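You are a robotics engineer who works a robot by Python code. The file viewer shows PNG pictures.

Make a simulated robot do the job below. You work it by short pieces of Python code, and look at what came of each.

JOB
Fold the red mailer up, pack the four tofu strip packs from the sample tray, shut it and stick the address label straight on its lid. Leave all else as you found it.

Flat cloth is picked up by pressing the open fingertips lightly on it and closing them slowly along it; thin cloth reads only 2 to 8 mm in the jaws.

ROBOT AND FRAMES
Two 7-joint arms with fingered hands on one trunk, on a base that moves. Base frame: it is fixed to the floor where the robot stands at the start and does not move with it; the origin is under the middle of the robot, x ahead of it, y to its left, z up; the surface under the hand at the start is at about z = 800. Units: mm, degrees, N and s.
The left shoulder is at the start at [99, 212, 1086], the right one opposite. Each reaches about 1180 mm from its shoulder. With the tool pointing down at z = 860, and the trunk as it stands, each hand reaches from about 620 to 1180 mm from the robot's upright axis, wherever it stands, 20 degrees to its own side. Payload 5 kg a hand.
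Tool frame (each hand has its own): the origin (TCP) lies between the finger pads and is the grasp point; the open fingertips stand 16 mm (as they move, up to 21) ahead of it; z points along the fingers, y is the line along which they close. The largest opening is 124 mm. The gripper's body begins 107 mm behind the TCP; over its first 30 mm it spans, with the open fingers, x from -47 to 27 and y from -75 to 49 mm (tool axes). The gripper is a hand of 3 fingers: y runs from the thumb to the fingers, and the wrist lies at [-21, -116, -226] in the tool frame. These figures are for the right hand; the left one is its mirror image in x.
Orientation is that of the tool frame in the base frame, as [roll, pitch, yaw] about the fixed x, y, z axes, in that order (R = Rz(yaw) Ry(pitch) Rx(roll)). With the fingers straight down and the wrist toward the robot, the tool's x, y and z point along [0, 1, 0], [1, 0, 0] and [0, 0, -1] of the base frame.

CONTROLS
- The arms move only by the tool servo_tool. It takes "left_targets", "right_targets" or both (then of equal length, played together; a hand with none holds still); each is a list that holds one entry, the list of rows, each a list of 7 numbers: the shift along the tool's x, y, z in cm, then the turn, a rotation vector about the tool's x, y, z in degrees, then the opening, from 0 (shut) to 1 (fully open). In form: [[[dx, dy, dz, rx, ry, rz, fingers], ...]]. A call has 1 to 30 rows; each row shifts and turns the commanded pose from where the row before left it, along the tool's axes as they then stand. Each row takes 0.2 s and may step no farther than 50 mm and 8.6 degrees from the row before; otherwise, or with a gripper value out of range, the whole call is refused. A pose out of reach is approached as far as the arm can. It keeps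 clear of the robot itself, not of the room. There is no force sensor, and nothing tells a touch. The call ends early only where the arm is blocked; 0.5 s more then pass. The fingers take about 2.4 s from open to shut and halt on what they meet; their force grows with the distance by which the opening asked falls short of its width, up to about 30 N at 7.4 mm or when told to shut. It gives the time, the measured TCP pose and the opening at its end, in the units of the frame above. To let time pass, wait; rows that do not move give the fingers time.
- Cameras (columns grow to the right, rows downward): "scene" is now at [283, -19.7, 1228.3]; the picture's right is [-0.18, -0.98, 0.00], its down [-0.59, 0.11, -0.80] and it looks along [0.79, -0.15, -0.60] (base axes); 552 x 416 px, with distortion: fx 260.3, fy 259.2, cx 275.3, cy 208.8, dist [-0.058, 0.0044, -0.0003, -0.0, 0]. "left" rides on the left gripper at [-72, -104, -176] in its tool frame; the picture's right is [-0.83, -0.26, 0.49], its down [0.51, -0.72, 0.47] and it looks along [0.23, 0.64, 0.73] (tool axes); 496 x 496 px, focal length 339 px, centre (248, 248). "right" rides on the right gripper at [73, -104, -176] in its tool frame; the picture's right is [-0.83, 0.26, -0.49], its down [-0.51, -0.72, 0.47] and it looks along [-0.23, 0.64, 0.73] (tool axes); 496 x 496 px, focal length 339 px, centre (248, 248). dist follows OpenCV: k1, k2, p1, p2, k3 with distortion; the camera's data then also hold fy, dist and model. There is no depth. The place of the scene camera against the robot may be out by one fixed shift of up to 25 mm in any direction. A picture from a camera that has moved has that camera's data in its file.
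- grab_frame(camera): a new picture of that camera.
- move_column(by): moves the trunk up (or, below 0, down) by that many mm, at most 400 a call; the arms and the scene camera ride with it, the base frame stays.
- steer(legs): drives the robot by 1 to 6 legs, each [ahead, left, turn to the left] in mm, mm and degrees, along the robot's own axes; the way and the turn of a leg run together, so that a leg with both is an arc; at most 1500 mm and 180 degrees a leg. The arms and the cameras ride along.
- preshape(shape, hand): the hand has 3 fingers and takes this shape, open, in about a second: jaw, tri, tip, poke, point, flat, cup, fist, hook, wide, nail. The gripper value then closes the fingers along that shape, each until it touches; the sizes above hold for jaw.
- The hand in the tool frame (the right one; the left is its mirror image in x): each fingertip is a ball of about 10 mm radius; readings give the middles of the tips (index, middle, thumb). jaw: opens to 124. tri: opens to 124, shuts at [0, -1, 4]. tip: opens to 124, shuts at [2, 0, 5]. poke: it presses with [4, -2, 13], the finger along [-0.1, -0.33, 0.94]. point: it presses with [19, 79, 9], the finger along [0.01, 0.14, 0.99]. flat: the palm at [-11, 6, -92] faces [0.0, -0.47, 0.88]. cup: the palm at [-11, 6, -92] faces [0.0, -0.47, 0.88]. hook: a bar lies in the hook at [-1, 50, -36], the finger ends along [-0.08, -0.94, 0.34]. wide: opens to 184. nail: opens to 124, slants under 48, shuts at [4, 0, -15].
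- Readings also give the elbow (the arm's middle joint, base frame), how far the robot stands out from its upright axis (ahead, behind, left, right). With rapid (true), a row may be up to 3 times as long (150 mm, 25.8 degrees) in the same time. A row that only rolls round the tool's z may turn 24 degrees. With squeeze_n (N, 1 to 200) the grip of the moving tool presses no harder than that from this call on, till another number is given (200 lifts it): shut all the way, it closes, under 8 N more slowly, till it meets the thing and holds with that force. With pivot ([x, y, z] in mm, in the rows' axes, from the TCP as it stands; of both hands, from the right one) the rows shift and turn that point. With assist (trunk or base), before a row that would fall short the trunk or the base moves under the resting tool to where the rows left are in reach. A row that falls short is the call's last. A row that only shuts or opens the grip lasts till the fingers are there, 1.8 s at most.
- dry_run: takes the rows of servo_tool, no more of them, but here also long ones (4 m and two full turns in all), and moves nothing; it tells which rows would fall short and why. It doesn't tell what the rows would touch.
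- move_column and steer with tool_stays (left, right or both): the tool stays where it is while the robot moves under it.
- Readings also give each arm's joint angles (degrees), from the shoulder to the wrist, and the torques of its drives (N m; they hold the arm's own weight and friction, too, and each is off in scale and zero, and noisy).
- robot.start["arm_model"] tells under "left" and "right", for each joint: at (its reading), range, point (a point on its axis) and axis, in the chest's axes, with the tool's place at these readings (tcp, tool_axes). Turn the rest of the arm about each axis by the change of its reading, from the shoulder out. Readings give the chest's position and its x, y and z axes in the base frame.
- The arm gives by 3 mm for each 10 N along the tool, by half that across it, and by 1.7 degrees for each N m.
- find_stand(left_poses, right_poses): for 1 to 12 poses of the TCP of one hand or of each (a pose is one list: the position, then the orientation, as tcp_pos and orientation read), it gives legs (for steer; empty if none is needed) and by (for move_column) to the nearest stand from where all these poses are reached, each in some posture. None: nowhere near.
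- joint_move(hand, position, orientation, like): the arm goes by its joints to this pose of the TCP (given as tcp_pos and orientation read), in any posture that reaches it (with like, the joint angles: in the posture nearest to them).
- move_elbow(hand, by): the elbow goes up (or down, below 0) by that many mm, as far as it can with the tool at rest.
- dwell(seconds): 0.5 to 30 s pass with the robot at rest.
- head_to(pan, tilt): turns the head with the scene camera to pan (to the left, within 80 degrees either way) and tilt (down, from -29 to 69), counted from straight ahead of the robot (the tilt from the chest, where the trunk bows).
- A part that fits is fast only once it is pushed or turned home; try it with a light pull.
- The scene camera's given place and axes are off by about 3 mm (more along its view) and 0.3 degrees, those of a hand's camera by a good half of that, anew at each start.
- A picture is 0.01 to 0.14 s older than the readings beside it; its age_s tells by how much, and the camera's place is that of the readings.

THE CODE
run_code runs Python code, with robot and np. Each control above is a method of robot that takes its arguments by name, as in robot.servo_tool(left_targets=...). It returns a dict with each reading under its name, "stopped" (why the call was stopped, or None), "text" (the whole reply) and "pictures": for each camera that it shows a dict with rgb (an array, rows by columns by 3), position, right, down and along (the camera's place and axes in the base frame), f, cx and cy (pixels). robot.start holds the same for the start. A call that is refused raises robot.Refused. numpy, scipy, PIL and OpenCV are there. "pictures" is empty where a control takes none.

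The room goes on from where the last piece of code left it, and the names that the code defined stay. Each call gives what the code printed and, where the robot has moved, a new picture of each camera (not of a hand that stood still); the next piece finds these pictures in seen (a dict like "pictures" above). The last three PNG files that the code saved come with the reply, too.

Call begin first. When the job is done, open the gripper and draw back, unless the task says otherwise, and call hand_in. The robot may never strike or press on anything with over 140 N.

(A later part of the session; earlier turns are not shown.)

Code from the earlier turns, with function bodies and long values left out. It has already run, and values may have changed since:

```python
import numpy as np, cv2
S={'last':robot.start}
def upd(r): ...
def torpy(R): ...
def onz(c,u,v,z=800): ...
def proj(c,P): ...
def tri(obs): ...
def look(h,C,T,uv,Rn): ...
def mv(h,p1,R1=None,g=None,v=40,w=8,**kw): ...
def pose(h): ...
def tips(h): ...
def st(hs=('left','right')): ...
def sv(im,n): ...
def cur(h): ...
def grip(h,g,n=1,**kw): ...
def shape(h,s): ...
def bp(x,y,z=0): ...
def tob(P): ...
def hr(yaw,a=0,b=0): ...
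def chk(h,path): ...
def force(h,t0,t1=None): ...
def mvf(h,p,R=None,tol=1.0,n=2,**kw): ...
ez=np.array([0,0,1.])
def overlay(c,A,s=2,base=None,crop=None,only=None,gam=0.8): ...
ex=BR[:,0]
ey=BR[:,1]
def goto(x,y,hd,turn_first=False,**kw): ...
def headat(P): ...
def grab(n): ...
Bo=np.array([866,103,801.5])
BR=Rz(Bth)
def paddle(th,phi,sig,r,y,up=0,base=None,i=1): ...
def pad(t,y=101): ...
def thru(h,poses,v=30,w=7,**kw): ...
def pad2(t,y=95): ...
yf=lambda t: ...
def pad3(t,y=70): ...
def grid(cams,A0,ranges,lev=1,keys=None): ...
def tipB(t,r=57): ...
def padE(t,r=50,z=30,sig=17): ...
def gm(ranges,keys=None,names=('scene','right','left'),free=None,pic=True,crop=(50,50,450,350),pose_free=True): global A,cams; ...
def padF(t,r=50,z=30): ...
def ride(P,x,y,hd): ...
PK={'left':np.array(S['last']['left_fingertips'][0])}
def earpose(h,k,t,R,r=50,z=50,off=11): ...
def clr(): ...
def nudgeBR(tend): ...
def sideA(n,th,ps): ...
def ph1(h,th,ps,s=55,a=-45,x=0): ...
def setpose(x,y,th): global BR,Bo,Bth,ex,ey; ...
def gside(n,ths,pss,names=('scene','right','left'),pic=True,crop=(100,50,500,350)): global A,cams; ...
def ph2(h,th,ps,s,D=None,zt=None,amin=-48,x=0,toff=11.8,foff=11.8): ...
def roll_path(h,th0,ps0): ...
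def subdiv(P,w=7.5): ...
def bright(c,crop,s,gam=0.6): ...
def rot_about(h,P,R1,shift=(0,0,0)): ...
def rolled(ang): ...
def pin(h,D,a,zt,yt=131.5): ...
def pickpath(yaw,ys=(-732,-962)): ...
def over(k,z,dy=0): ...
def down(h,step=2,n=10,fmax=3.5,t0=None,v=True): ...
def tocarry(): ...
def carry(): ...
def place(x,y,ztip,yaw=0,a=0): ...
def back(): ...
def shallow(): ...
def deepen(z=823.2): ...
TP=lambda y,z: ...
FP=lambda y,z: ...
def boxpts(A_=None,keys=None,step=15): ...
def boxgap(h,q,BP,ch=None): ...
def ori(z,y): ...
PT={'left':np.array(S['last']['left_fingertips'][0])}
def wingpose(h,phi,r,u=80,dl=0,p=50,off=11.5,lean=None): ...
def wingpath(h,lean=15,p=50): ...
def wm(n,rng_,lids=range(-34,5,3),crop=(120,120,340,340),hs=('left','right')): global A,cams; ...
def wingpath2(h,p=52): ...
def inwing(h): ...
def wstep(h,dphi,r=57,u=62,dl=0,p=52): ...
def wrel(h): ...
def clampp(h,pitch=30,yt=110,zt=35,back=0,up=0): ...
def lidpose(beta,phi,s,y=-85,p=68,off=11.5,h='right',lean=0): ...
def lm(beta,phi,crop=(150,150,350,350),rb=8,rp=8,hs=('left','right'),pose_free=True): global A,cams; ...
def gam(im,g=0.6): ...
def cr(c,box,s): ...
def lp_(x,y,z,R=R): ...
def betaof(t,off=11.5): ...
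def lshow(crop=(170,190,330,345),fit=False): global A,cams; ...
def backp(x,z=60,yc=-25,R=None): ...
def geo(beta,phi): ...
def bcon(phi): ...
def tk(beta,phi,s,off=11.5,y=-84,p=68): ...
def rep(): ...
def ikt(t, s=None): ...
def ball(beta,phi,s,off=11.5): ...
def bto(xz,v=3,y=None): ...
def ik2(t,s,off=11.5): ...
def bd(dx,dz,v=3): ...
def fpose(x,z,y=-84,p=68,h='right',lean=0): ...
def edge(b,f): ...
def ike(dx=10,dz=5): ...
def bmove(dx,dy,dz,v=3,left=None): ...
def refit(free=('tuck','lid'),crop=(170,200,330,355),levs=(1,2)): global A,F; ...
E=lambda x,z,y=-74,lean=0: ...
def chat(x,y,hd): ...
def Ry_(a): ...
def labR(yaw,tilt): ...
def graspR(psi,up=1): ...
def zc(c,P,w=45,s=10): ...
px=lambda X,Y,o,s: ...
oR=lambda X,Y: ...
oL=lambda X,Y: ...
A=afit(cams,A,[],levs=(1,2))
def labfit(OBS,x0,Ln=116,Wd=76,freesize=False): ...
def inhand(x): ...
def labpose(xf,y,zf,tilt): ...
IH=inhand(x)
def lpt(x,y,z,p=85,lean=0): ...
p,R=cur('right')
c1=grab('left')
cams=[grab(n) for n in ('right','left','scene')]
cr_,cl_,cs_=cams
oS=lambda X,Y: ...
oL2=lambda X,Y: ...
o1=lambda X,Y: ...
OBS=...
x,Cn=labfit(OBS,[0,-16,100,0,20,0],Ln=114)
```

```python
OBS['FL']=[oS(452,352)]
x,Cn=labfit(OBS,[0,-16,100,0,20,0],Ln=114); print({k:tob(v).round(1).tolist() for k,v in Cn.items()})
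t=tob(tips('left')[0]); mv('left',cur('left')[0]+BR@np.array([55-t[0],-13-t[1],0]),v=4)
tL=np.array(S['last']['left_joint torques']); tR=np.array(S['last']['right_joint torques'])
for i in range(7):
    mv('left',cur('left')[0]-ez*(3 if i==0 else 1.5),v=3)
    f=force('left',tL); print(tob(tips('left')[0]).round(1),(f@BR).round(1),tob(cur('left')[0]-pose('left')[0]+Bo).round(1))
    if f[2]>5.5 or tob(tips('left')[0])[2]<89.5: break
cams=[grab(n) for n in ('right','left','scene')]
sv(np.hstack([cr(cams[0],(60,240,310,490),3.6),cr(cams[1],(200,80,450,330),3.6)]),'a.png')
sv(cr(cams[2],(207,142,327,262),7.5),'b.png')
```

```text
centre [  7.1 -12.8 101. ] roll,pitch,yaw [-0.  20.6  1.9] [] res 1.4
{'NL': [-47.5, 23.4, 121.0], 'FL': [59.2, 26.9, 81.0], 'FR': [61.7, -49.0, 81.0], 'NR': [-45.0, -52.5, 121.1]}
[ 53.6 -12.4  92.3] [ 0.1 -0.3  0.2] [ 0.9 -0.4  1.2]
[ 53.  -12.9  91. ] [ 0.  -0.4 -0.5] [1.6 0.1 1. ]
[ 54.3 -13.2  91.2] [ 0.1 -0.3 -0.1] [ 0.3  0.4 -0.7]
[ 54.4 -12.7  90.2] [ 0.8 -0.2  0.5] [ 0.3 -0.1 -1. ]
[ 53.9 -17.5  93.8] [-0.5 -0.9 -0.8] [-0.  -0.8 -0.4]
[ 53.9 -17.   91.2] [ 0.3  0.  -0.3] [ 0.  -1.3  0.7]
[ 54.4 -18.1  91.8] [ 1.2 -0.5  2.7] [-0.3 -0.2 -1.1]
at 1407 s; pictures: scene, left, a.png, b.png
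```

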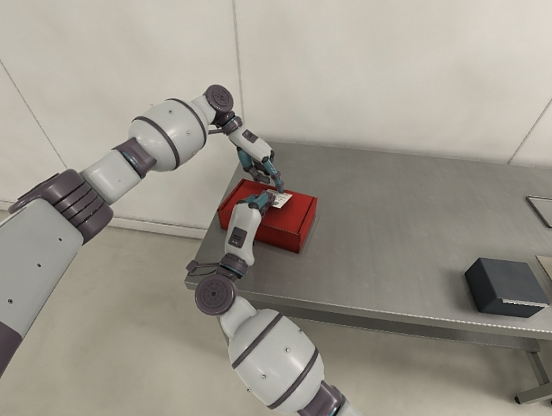

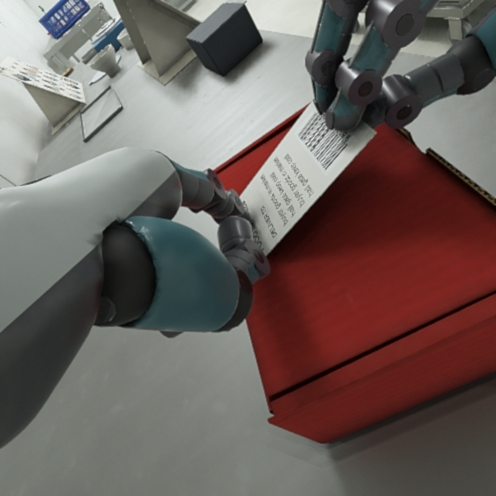

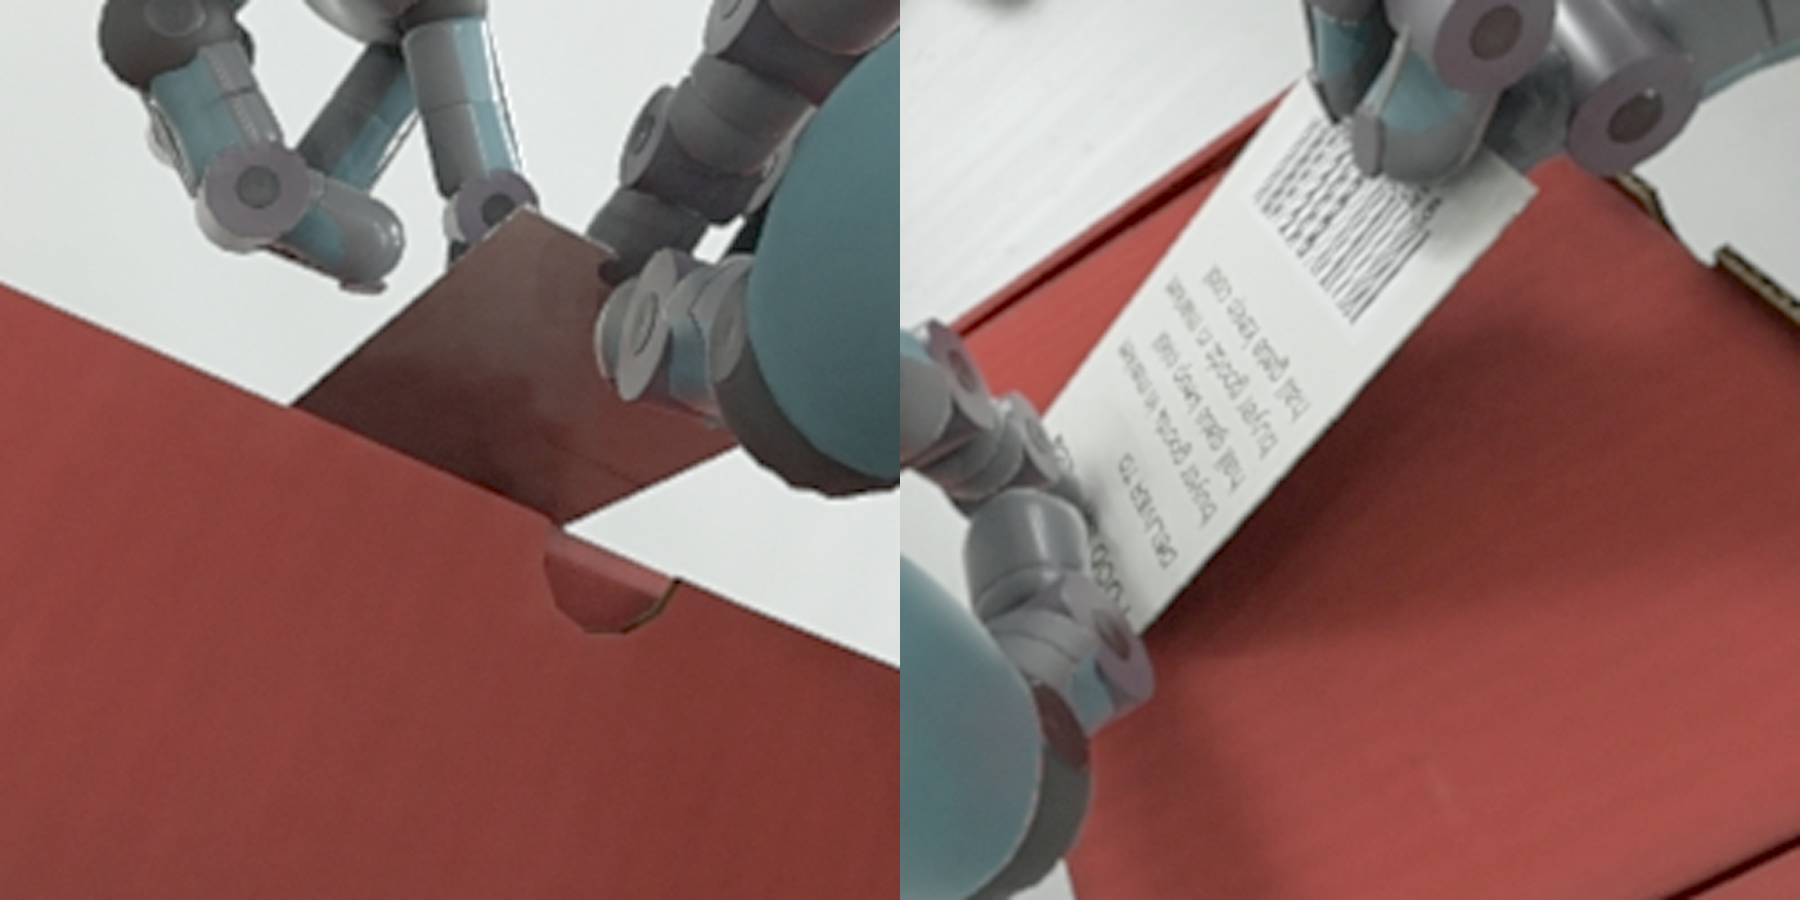

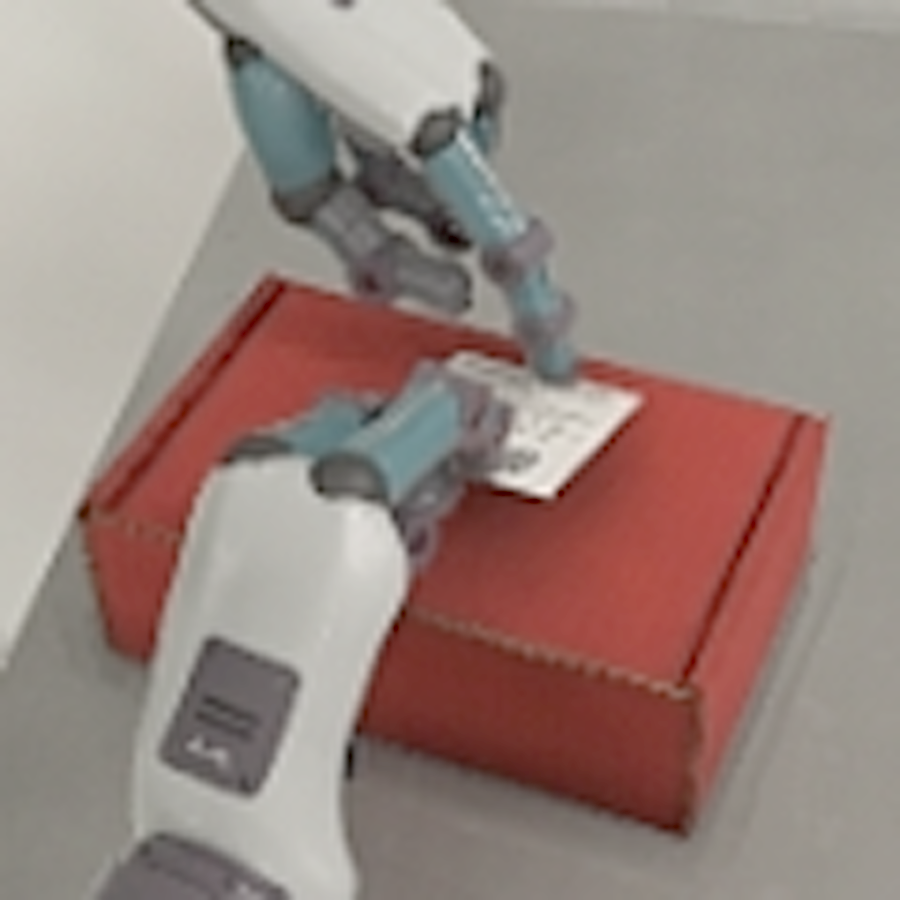

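```python
grip('right',0.08,n=3); print(tob(tips('right')).round(1))
c2=grab('left')
mv('right',cur('right')[0]-ex*12,v=2)
mv('right',cur('right')[0]-ex*35+ez*10,v=6)
print(tob(tips('left')[0]).round(1),(force('left',tL)@BR).round(1))
cams=[grab(n) for n in ('right','left','scene')]
sv(np.hstack([cr(c2,(200,80,450,330),3.6),cr(cams[1],(200,80,450,330),3.6)]),'a.png')
sv(np.hstack([cr(cams[2],(207,142,327,262),7.5),cr(cams[0],(60,240,310,490),3.6)]),'b.png')
```

```text
[[-39.2  -2.  134. ]
 [-40.1 -28.1 133.9]
 [-50.  -10.1 105.9]]
[ 54.7 -18.8  88.3] [ 0.6 -1.  -0.5]
at 1412 s; pictures: scene, right, left, a.png, b.png
```

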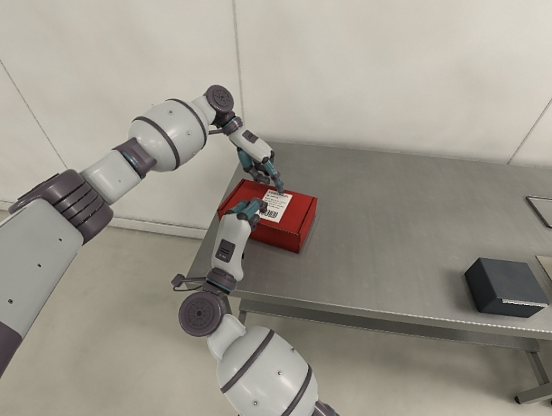

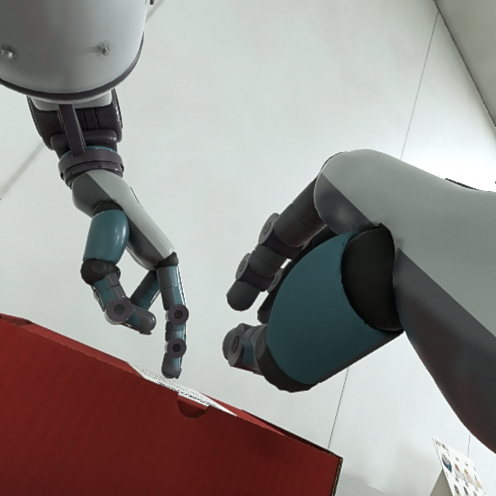

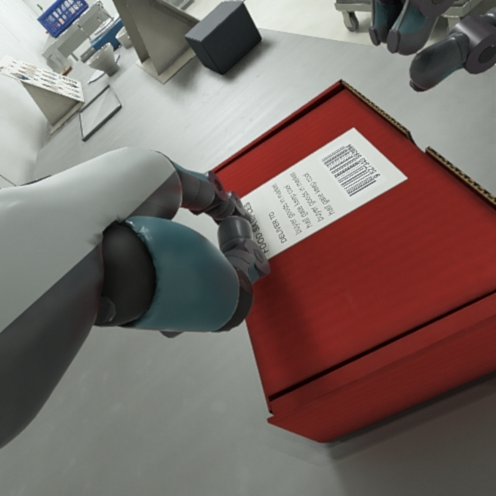

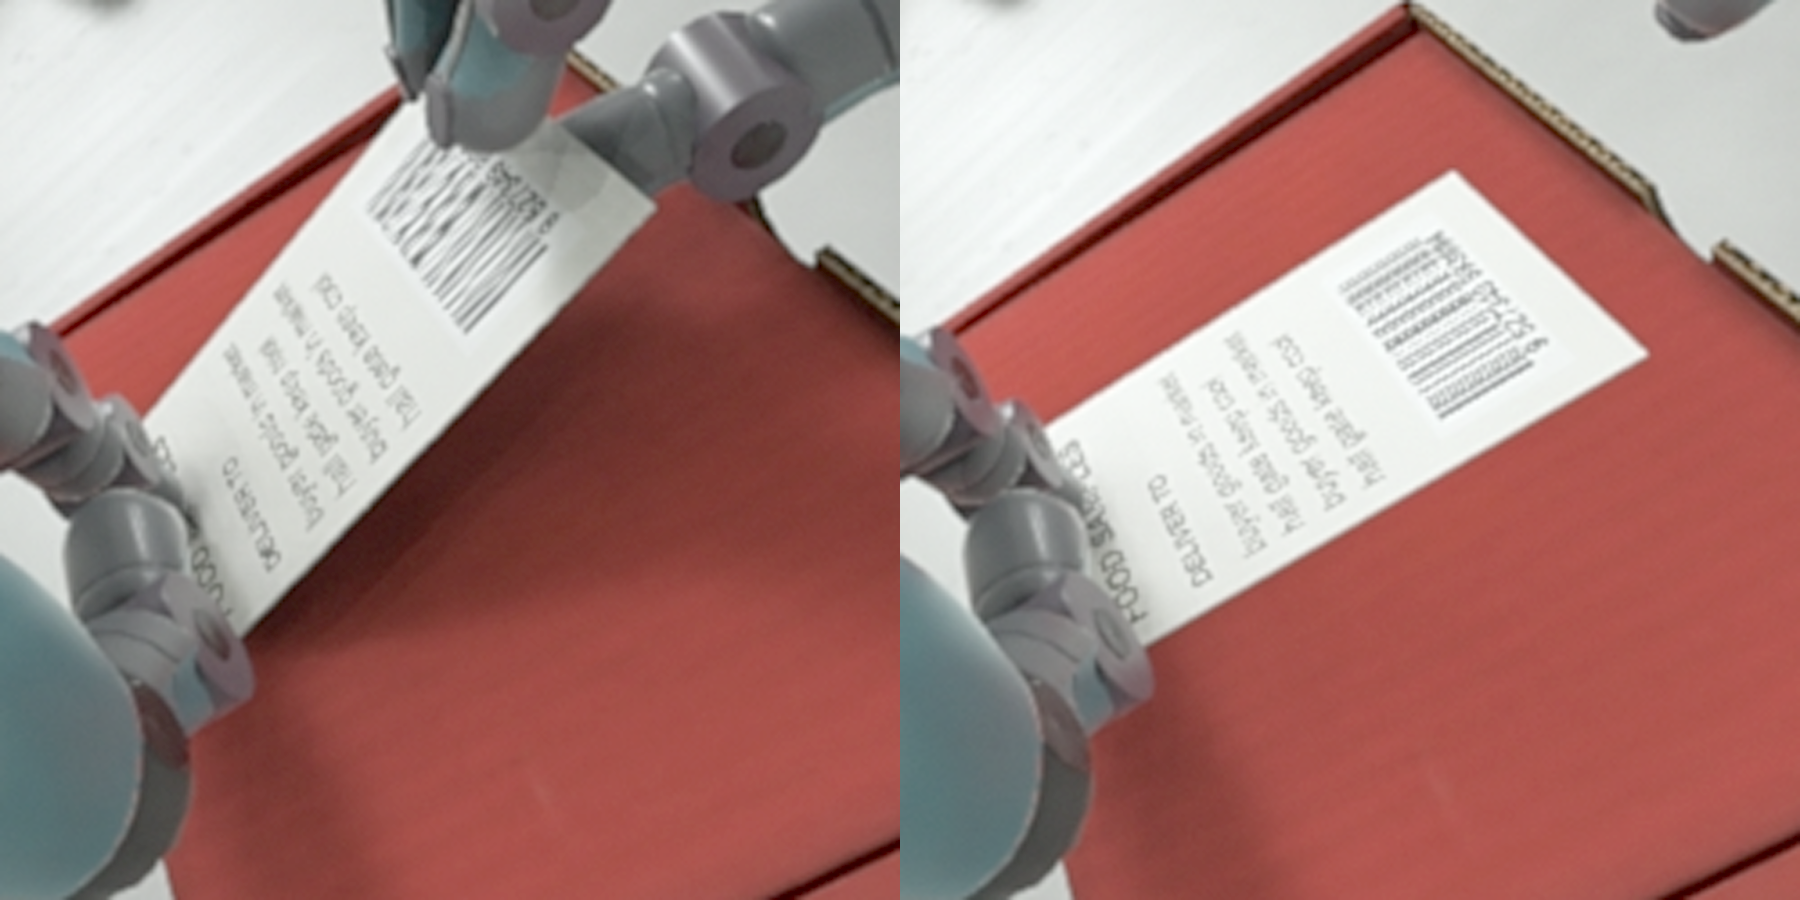

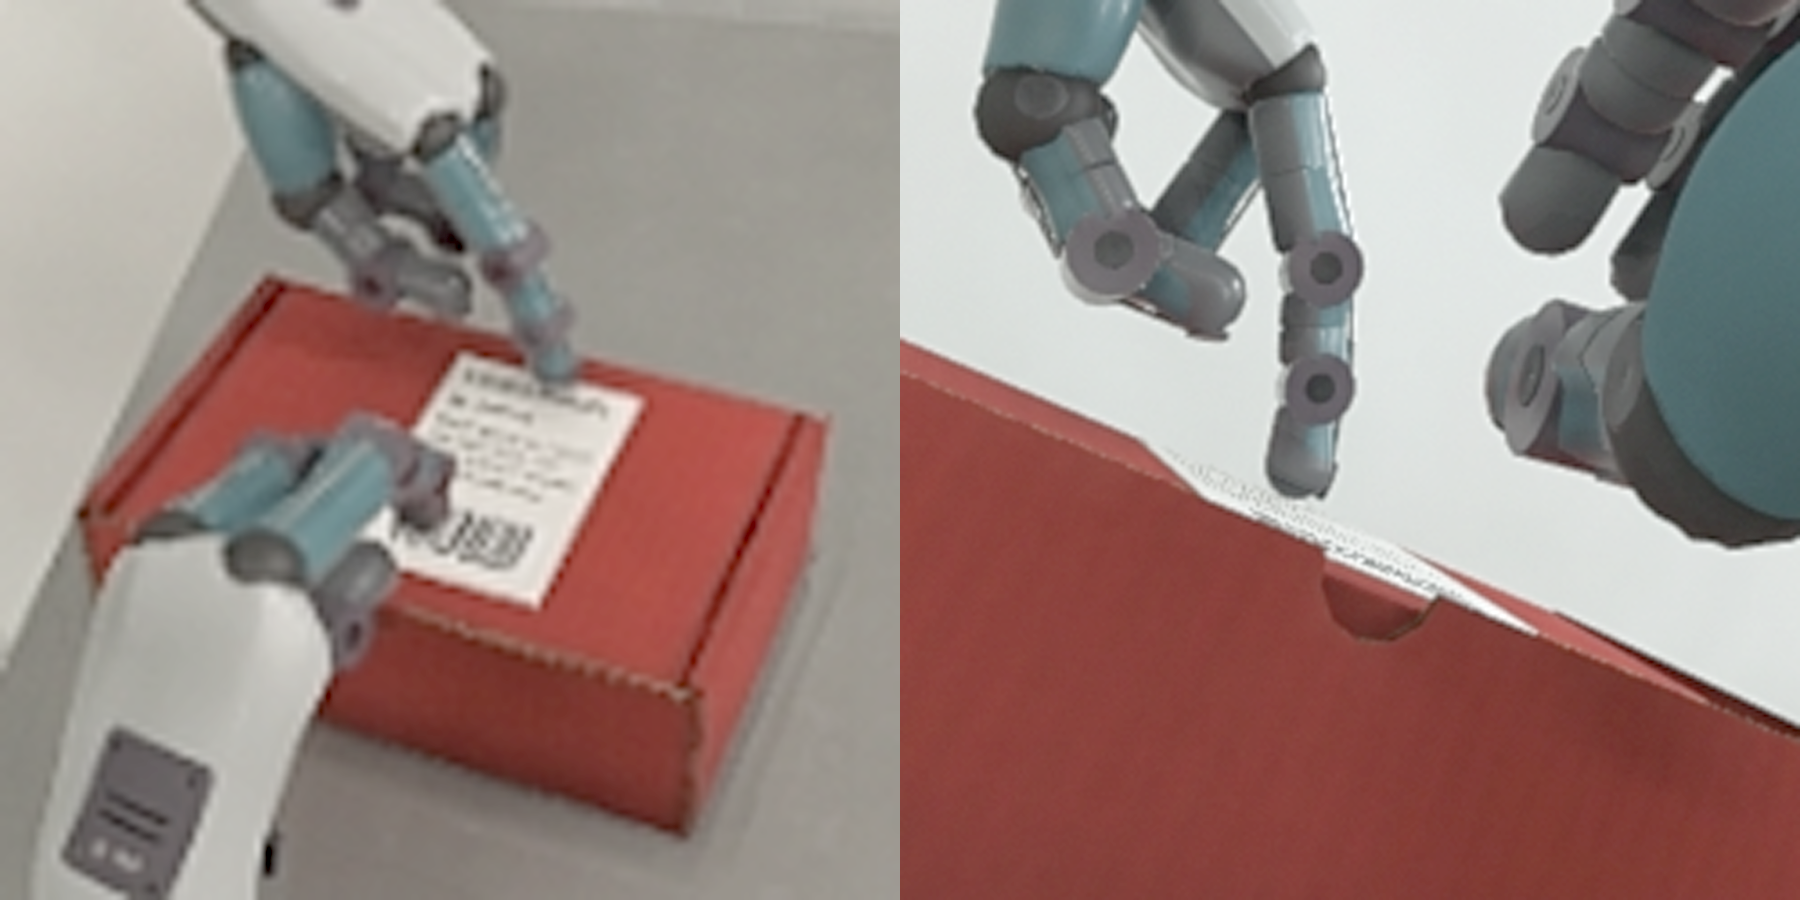

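```python
mv('left',cur('left')[0]+ez*25,v=4)
mv('right',cur('right')[0]-ex*120-ey*120+ez*70,v=20)
pV,RV=look('left',bp(-30,60,340),bp(0,-10,78),(380,230),hr(-90))
chk('left',[(cur('left')[0]+ez*60,cur('left')[1]),(pV,RV)])
thru('left',[(cur('left')[0]+ez*60,cur('left')[1]),(pV,RV)],v=20); mvf('left',pV,RV)
cams=[grab(n) for n in ('right','left','scene')]
def lidview(c,s=4,zb=79,zf=75.5):
    xs=np.arange(100,-100,-1/s); ys=np.arange(140,-140,-1/s); X,Y=np.meshgrid(xs,ys,indexing='ij')
    Z=zf+(zb-zf)*(X+73)/150
    P=Bo+np.stack([X.ravel(),Y.ravel(),Z.ravel()],1)@BR.T
    uv=proj(c,P).reshape(*X.shape,2).astype(np.float32)
    return cv2.remap(c['rgb'],uv[...,0],uv[...,1],cv2.INTER_CUBIC)
def labmeas(c,s=4):
    im=lidview(c,s); g=im.astype(float)
    red=(g[...,0]-g[...,1])>35
    sub=np.zeros_like(red); sub[(100-70)*s:(100+68)*s,(140-60)*s:(140+85)*s]=True
    m=((~red)&sub).astype(np.uint8); m=cv2.morphologyEx(m,cv2.MORPH_OPEN,np.ones((9,9)))
    cnt=max(cv2.findContours(m,cv2.RETR_EXTERNAL,cv2.CHAIN_APPROX_NONE)[0],key=cv2.contourArea)[:,0].astype(float)
    X,Y=100-cnt[:,1]/s,140-cnt[:,0]/s; cx_,cy_=(X.min()+X.max())/2,(Y.min()+Y.max())/2
    out={}
    for nm,sel,a,b in (('left',(abs(X-cx_)<45)&(Y>cy_),X,Y),('right',(abs(X-cx_)<45)&(Y<cy_),X,Y),('far',(abs(Y-cy_)<28)&(X>cx_),Y,X),('near',(abs(Y-cy_)<28)&(X<cx_),Y,X)):
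        k=np.polyfit(a[sel],b[sel],1); out[nm]=(round(float(b[sel].mean()),1),round(float(np.degrees(np.arctan(k[0]))*(1 if nm in('left','right') else -1)),2))
    return out,im
oL_,imL=labmeas(cams[1]); oS_,imS=labmeas(cams[2]); print(oL_); print(oS_)
for im in (imL,imS):
    for y in (-109.4,109.4): cv2.line(im,(int((140-y)*4),0),(int((140-y)*4),799),(0,255,255),1)
    for x_ in (77,-76): cv2.line(im,(0,int((100-x_)*4)),(1119,int((100-x_)*4)),(0,255,255),1)
sv(imL,'a.png'); sv(imS,'b.png')
```

```text
left err 0.2 {'table': 179, 'disp': 488, 'card': 709} gap 177 [98, 35, -65, 82, 83, -81, -59]
{'left': (24.0, 0.48), 'right': (-52.9, 0.23), 'far': (58.3, 0.69), 'near': (-56.6, 0.52)}
{'left': (23.5, 0.61), 'right': (-49.8, 0.52), 'far': (53.1, -0.38), 'near': (-58.2, 0.7)}
at 1420 s; pictures: scene, right, left, a.png, b.png
```

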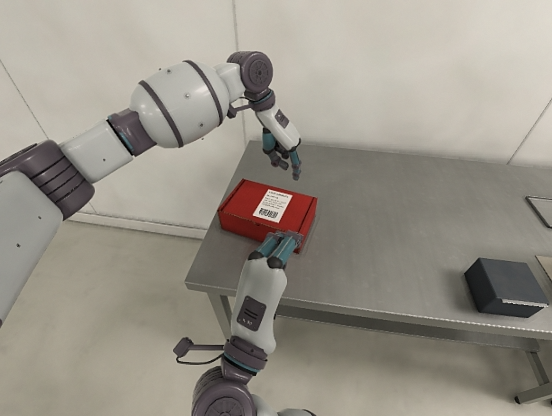

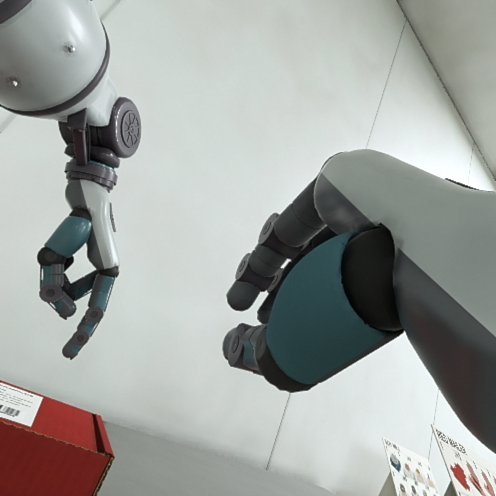

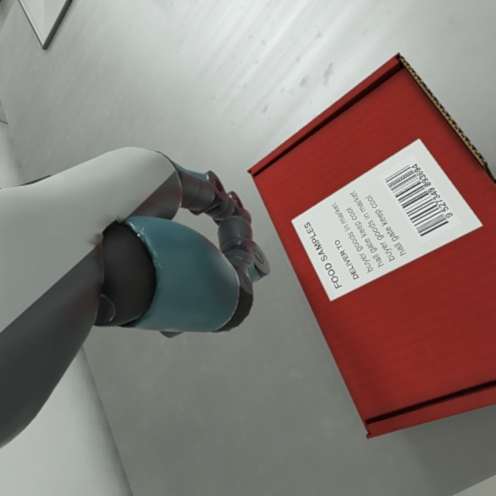

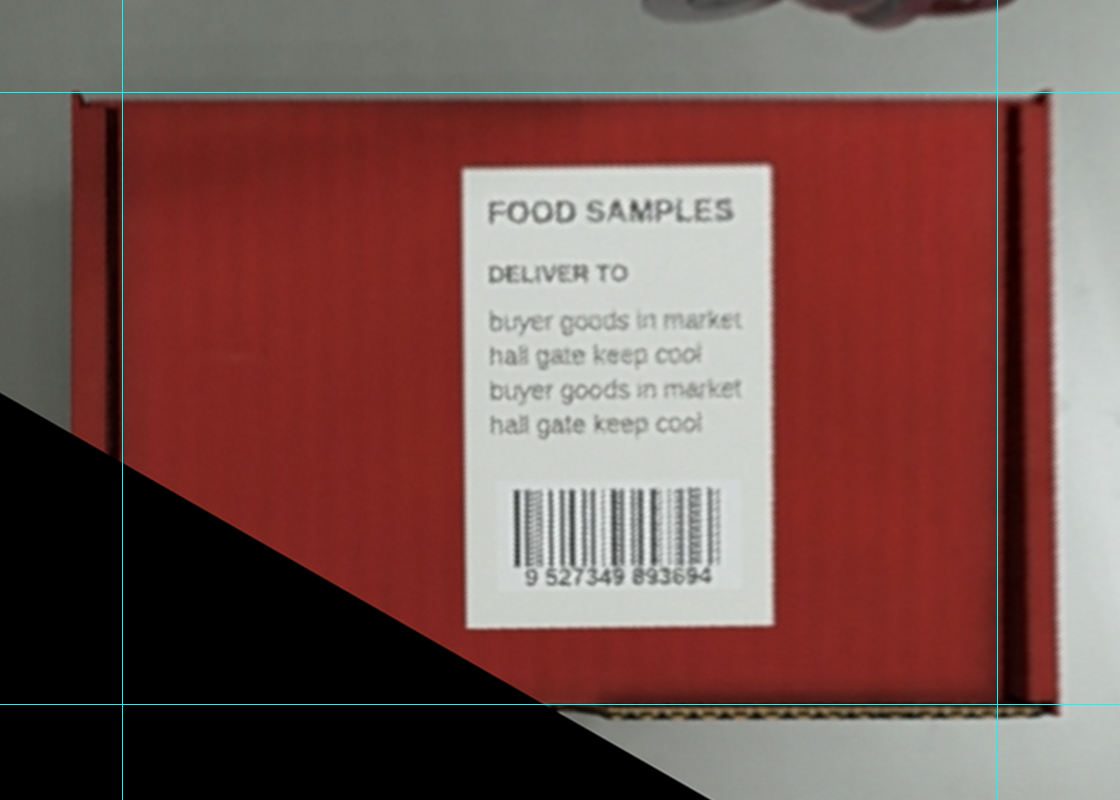

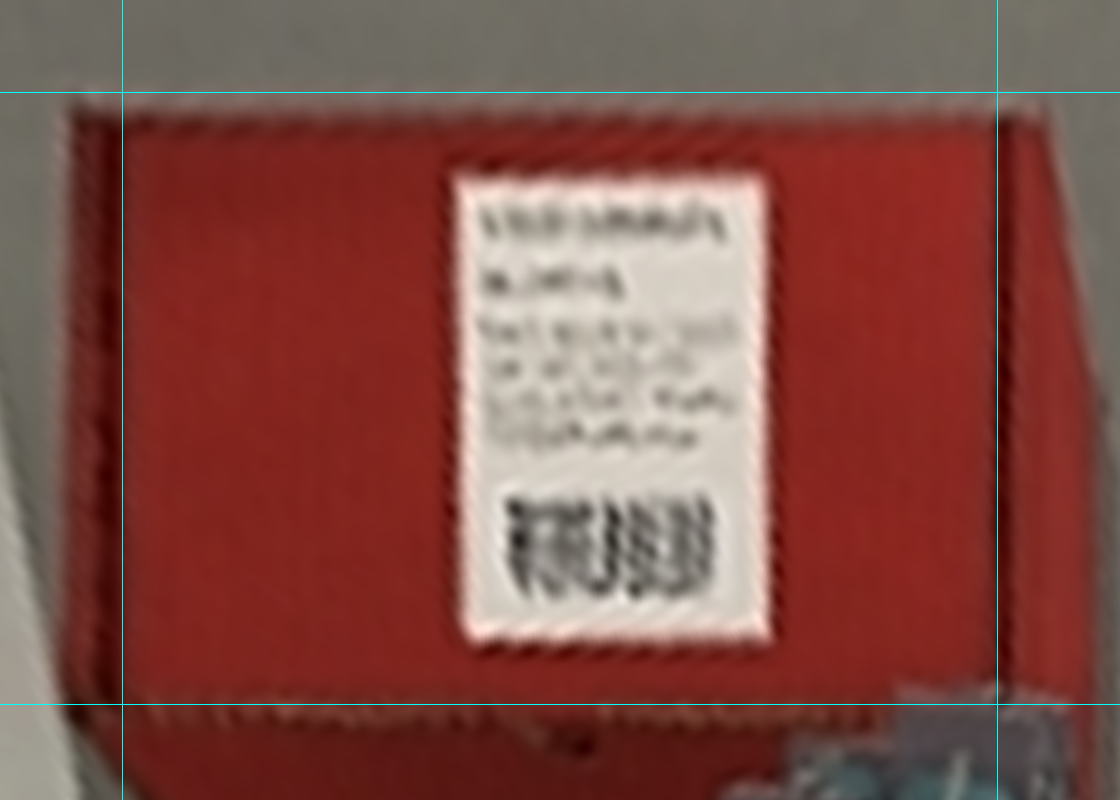

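```python
shape('left','poke'); print(S['last']['left_fingertips'])
Rk=hr(-90,0,0)
def kp(x,y,z): return bp(x,y,z)-Rk@np.array(PK),Rk
PK=S['last']['left_fingertips'][0]
chk('left',[kp(0,-14,130),kp(0,-14,85),kp(45,-42,85),kp(-45,12,85)])
mvf('left',*kp(1,-14,105),v=20); print(tob(tips('left')).round(1))
def press(x,y,fmax=8,verbose=True,dw=0.8):
    zs=79-3.5*(77-x)/150+10
    mvf('left',*kp(x,y,zs+10),v=15,n=1,tol=2)
    mv('left',*kp(x,y,zs+3),v=4)
    t0=np.array(S['last']['left_joint torques']); log_=[]
    for i in range(10):
        mv('left',cur('left')[0]-ez*(4 if i==0 else 2),v=2.5)
        f=force('left',t0)[2]; log_.append((round(float(tob(tips('left')[0])[2]),1),round(float(f),1)))
        if f>fmax: break
    upd(robot.dwell(seconds=dw))
    print((x,y),tob(tips('left')[0]).round(1),log_)
    if verbose:
        cc=[grab('right'),grab('scene')]
        sv(np.hstack([cr(cc[0],(0,250,200,496),3.6)[:880],cr(cc[1],(207,142,327,262),7.5)[:880]]),'b.png')
    mv('left',*kp(x,y,zs+12),v=6)
press(1,-14)
```

```text
[[-3.5, 8.4, 5.6], [13.3, -3.8, -53.9], [-14.0, 0.7, -44.1]]
left err 0.0 {'table': 138, 'disp': 450, 'card': 682} gap 159 [85, 45, -59, 90, 102, -81, -65]
[[ -0.2  -5.2 107.9]
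 [ 17.7  -1.7 167.6]
 [ -3.   -2.2 161.1]]
(1, -14) [-2.1 -5.8 86.9] [(87.9, 2.7), (86.6, 8.3)]
at 1428 s; pictures: scene, left, b.png
```

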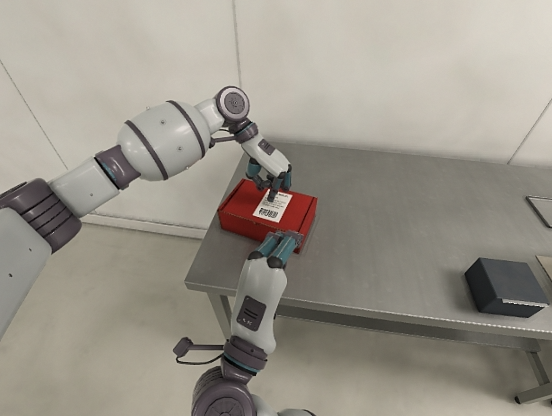

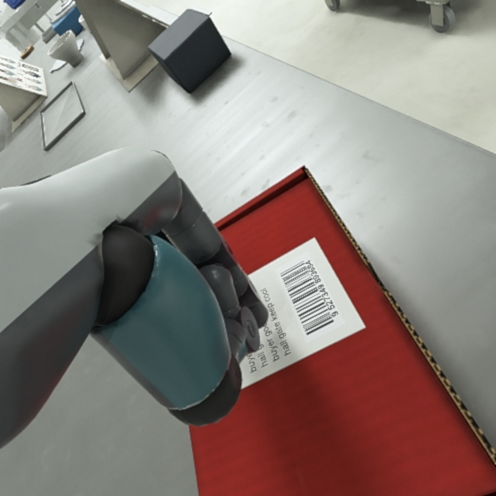

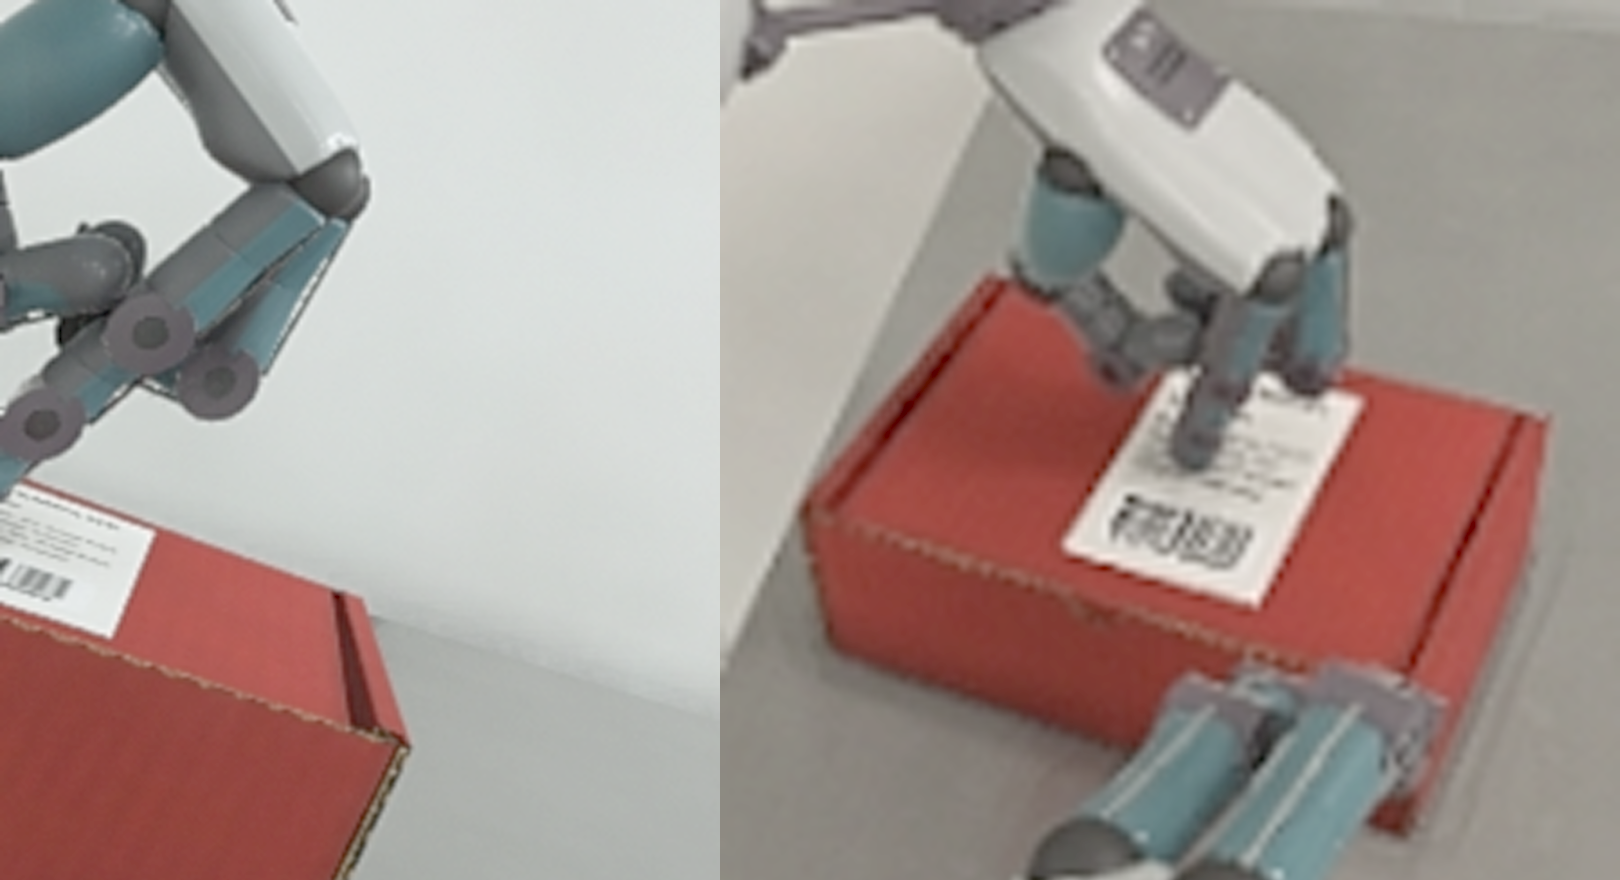

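```python
PK=S['last']['left_fingertips'][0]; print(PK)
pts=[(1,-14),(24,-14),(48,-14),(48,13),(24,13),(1,13),(-23,13),(-46,13),(-46,-14),(-23,-14),(-46,-42),(-23,-42),(1,-42),(24,-42),(48,-42)]
for x_,y_ in pts: press(x_,y_,verbose=False,dw=0.6)
print(tob(tips('left')).round(1))
```

```text
[-4.5, 1.4, 4.2]
(1, -14) [  0.2 -13.9  89.1] [(87.9, 6.6), (89.1, 10.0)]
(24, -14) [ 24.  -13.3  88.3] [(88.5, 6.3), (88.4, 8.2)]
(48, -14) [ 46.5 -13.5  90.5] [(90.0, 7.1), (90.5, 9.6)]
(48, 13) [47.4 13.  88.2] [(89.1, 3.6), (89.1, 6.3), (88.8, 9.8)]
(24, 13) [23.5 15.  89.7] [(89.9, 4.7), (89.8, 8.6)]
(1, 13) [ 0.1 13.2 89. ] [(89.1, 4.3), (88.9, 7.9), (89.0, 9.4)]
(-23, 13) [-23.2  13.9  89. ] [(88.5, 2.0), (88.3, 4.4), (89.0, 9.1)]
(-46, 13) [-46.8  14.1  86.8] [(87.9, 3.9), (87.0, 7.2), (86.8, 10.6)]
(-46, -14) [-48.4 -13.7  87.2] [(87.1, -0.0), (87.4, 4.9), (87.6, 5.9), (87.5, 9.2)]
(-23, -14) [-24.6 -13.5  86.9] [(87.5, 4.2), (87.4, 7.7), (87.2, 11.6)]
(-46, -42) [-47.8 -43.4  85.9] [(86.0, 4.9), (85.8, 6.6), (87.2, 10.0)]
(-23, -42) [-22.5 -40.7  86.6] [(86.6, 0.8), (86.3, 3.7), (88.1, 5.8), (86.6, 11.1)]
(1, -42) [ -1.  -41.8  89.8] [(88.4, 4.3), (88.5, 7.9), (89.7, 11.3)]
(24, -42) [ 24.4 -42.1  88.4] [(89.0, 2.6), (90.7, 7.3), (90.4, 11.4)]
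(48, -42) [ 44.9 -41.   90.5] [(90.3, 2.0), (89.0, 5.3), (89.7, 6.6), (90.5, 11.0)]
[[ 46.  -41.1 101.9]
 [ 62.7 -35.7 162. ]
 [ 42.8 -35.5 155.3]]
at 1509 s; pictures: scene, left
```

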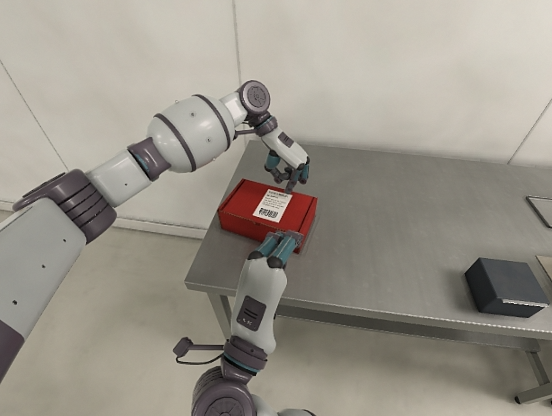

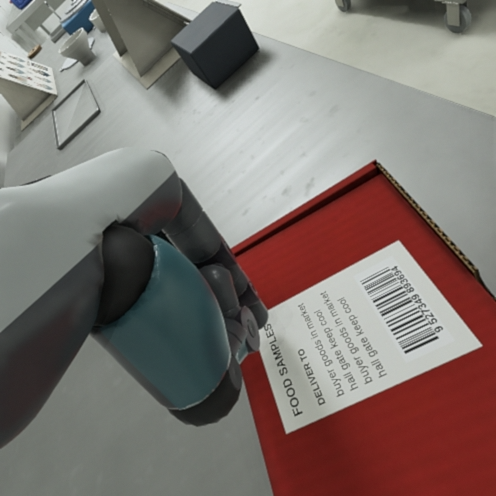

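```python
mvf('left',*kp(1,-10,97),v=12,n=1); mv('left',*kp(1,-10,91),v=4)
t0=np.array(S['last']['left_joint torques'])
for i in range(6):
    mv('left',cur('left')[0]-ez*(3 if i==0 else 1.2),v=2.5); f=force('left',t0)
    if f[2]>3: break
print(tob(tips('left')[0]).round(1),(f@BR).round(1))
mv('left',cur('left')[0]-ey*10,v=2); print(tob(tips('left')[0]).round(1),(force('left',t0)@BR).round(1))
mv('left',cur('left')[0]+ez*25,v=6)
thru('left',[(cur('left')[0]+ez*40,cur('left')[1]),(pV,RV)],v=20); mvf('left',pV,RV)
cams=[grab(n) for n in ('right','left','scene')]
oL_,imL=labmeas(cams[1]); print(oL_)
for y in (-109.4,109.4): cv2.line(imL,(int((140-y)*4),0),(int((140-y)*4),799),(0,255,255),1)
for x_ in (77,-76): cv2.line(imL,(0,int((100-x_)*4)),(1119,int((100-x_)*4)),(0,255,255),1)
sv(imL,'a.png')
```

```text
[  1.6 -11.3  89.2] [ 0.3 -0.9  3.5]
[ -1.2 -18.8  89.6] [-0.3  0.3  3.5]
{'left': (24.5, 0.44), 'right': (-52.1, 0.21), 'far': (58.1, 0.6), 'near': (-56.5, 0.61)}
at 1519 s; pictures: scene, left, a.png
```

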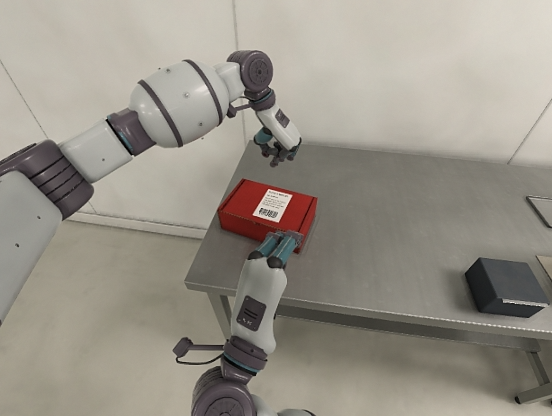

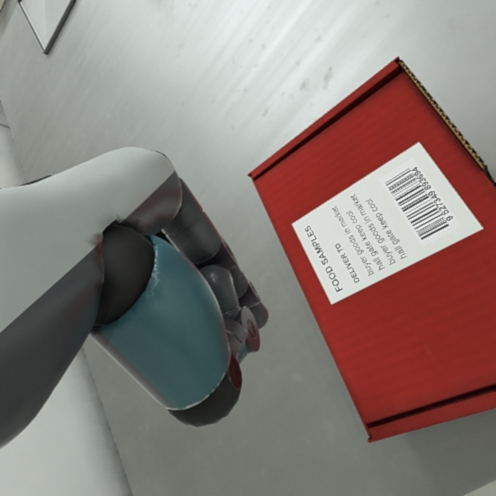

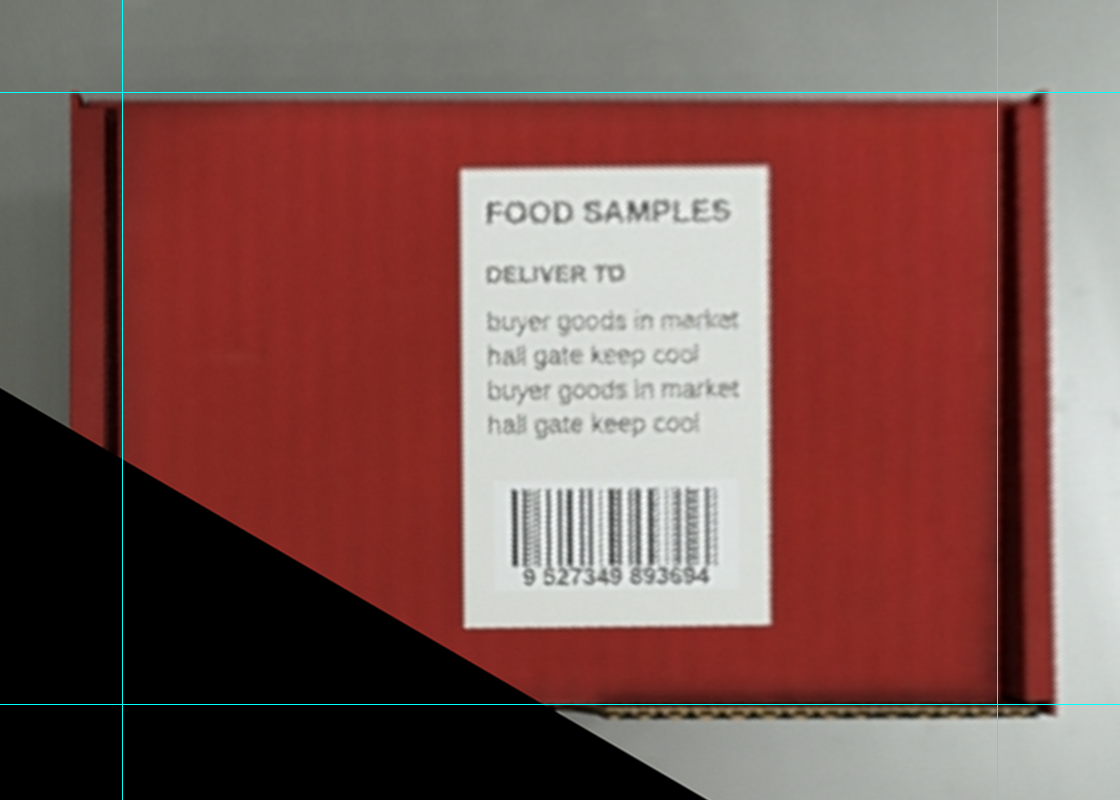

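```python
zs=lambda x:79-3.5*(77-x)/150+10
mvf('left',*kp(49,-43,102),v=20,n=1); mv('left',*kp(49,-43,zs(49)+3),v=4)
t0=np.array(S['last']['left_joint torques']); dz=3
for i in range(8):
    dz-=3 if i==0 else 1.5
    mv('left',*kp(49,-43,zs(49)+dz),v=2.5); f=force('left',t0)
    if f[2]>5: break
print(dz,f.round(1))
lanes=[(-47,-43),(-47,-28),(49,-28),(49,-14),(-47,-14),(-47,0),(49,0),(49,14),(-47,14)]
for x_,y_ in lanes:
    mv('left',*kp(x_,y_,zs(x_)+dz),v=8); print(tob(tips('left')[0]).round(1),(force('left',t0)@BR).round(1))
    if abs(x_)>0 and y_==-28 and x_==49:
        print('  mid check',tob(onz(grab('scene'),*proj(cams[2],bp(-77,-121,78))[0],879.5)).round(1))
mv('left',cur('left')[0]+ez*25,v=6)
thru('left',[(cur('left')[0]+ez*50,cur('left')[1]),(pV,RV)],v=20); mvf('left',pV,RV)
cams=[grab(n) for n in ('right','left','scene')]
oL_,imL=labmeas(cams[1]); print(oL_)
for y in (-109.4,109.4): cv2.line(imL,(int((140-y)*4),0),(int((140-y)*4),799),(0,255,255),1)
for x_ in (77,-76): cv2.line(imL,(0,int((100-x_)*4)),(1119,int((100-x_)*4)),(0,255,255),1)
sv(imL,'a.png')
```

```text
0 [-0.5  0.4  5.2]
[-49.7 -43.   86.2] [1.1 0.5 7. ]
[-50.6 -31.1  85.8] [0.1 1.2 6.8]
[ 46.2 -30.4  88.7] [-2.3  0.   4.9]
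  mid check [ -77.2 -121.    78. ]
[ 48.6 -18.8  88.6] [ 1.5 -1.5  4.4]
[-47.1 -17.9  85.9] [0.2 0.6 7.1]
[-48.6  -4.4  85.6] [ 0.7 -0.6  5.5]
[47.3 -3.3 88. ] [-1.4 -0.3  5.1]
[46.6  8.8 87.6] [ 1.6 -1.   5.5]
[-48.4  11.2  85.1] [1.5 1.1 7.7]
{'left': (22.9, 0.56), 'right': (-53.8, 0.34), 'far': (59.1, 0.68), 'near': (-55.7, 0.65)}
at 1546 s; pictures: scene, a.png
```

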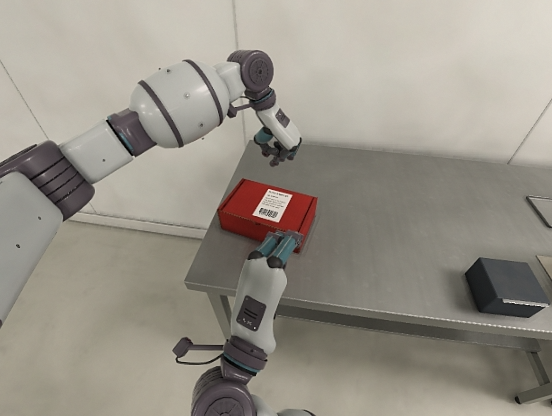

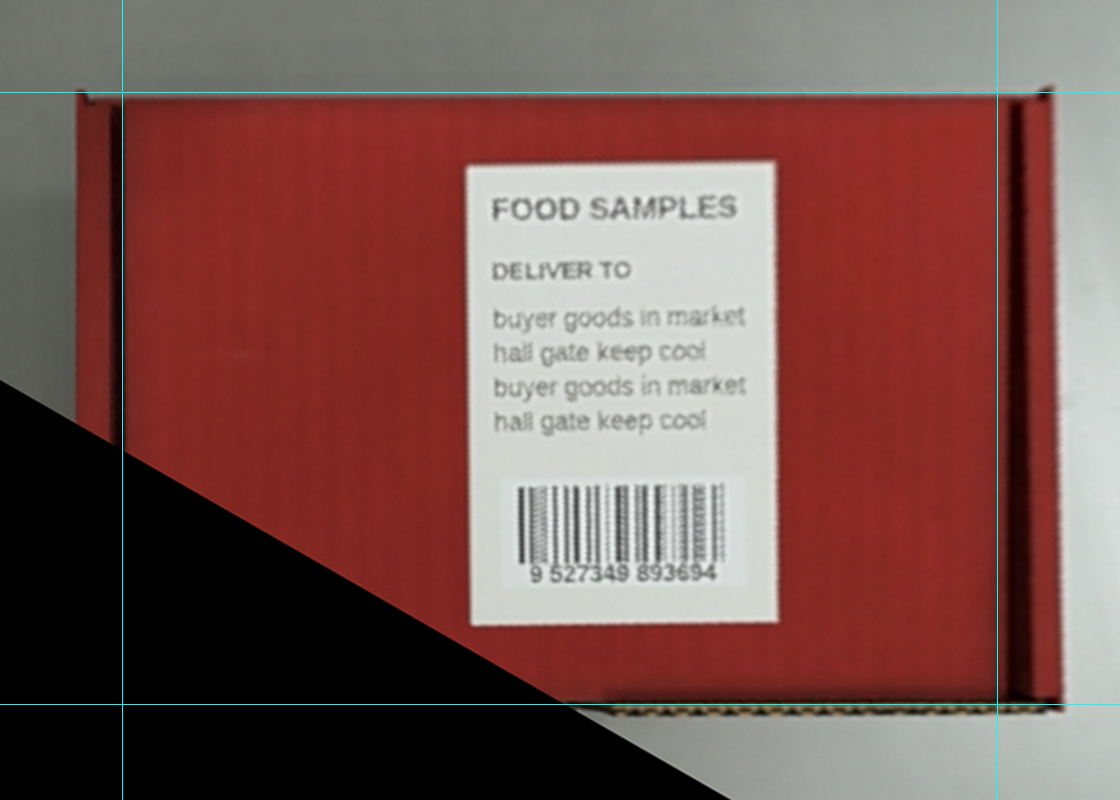

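```python
mv('left',cur('left')[0]+ez*70+ey*170-ex*60,v=25)
shape('left','jaw')
mv('right',cur('right')[0]+np.array([-40,-130,30.]),v=25); grip('right',1.0)
goto(-20,20,0)
upd(robot.dwell(seconds=20))
st(); clr()
headat(bp(0,0,60)); cs=grab('scene'); cl=grab('left'); crr=grab('right')
u,v=proj(cs,bp(0,0,50))[0].round().astype(int)
sv(np.hstack([cr(cs,(u-65,v-55,u+65,v+55),7),overlay(cs,A,7,crop=(u-65,v-55,u+65,v+55),only=['lid','F','L','R'])]),'a.png')
headat([850,-600,850]); c2=grab('scene')
sv(cr(c2,(100,80,460,340),4),'b.png')
print('dispenser corners',proj(c2,np.array([[750,-349,873],[644,-352,873],[642,-464,873],[751,-464,873]])).round())
im=cr(c2,(100,80,460,340),4).copy()
for P in [[750,-349,873],[644,-352,873],[642,-464,873],[751,-464,873],[966,-691,810],[1114,-691,810],[630,-589,802]]:
    uu=(proj(c2,np.array(P,float))[0]-[100,80]+0.5)*4; cv2.circle(im,(int(uu[0]),int(uu[1])),4,(0,255,255),1)
sv(im,'b.png')
```

```text
base [-24.3  20.9  -0.5] None
left [ 792.8  339.2 1033.9] [-162.3  -12.5   -9.6] w 120.5 jaw q [100, 49, -59, 83, 90, -88, -70] el [ 381.  569. 1167.] tips [[778.1, 274.2, 1007.4], [802.8, 270.4, 1011.2], [799.1, 409.5, 1053.0]]
right [ 447.3  -48.5 1032.7] [107.   -2.1  73.3] w 119.1 jaw q [22, 24, -58, 143, 86, 74, -114] el [  31. -356.  798.] tips [[472.8, -49.2, 1099.3], [467.3, -73.1, 1098.8], [429.7, -40.4, 963.4]]
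t 1575.1 stopped None
{'left': {'table': 287, 'disp': 631, 'card': 849}, 'right': {'table': 290, 'disp': 378, 'card': 583}}
dispenser corners [[214. 256.]
 [236. 273.]
 [264. 255.]
 [242. 240.]]
at 1578 s; pictures: scene, right, left, a.png, b.png
```

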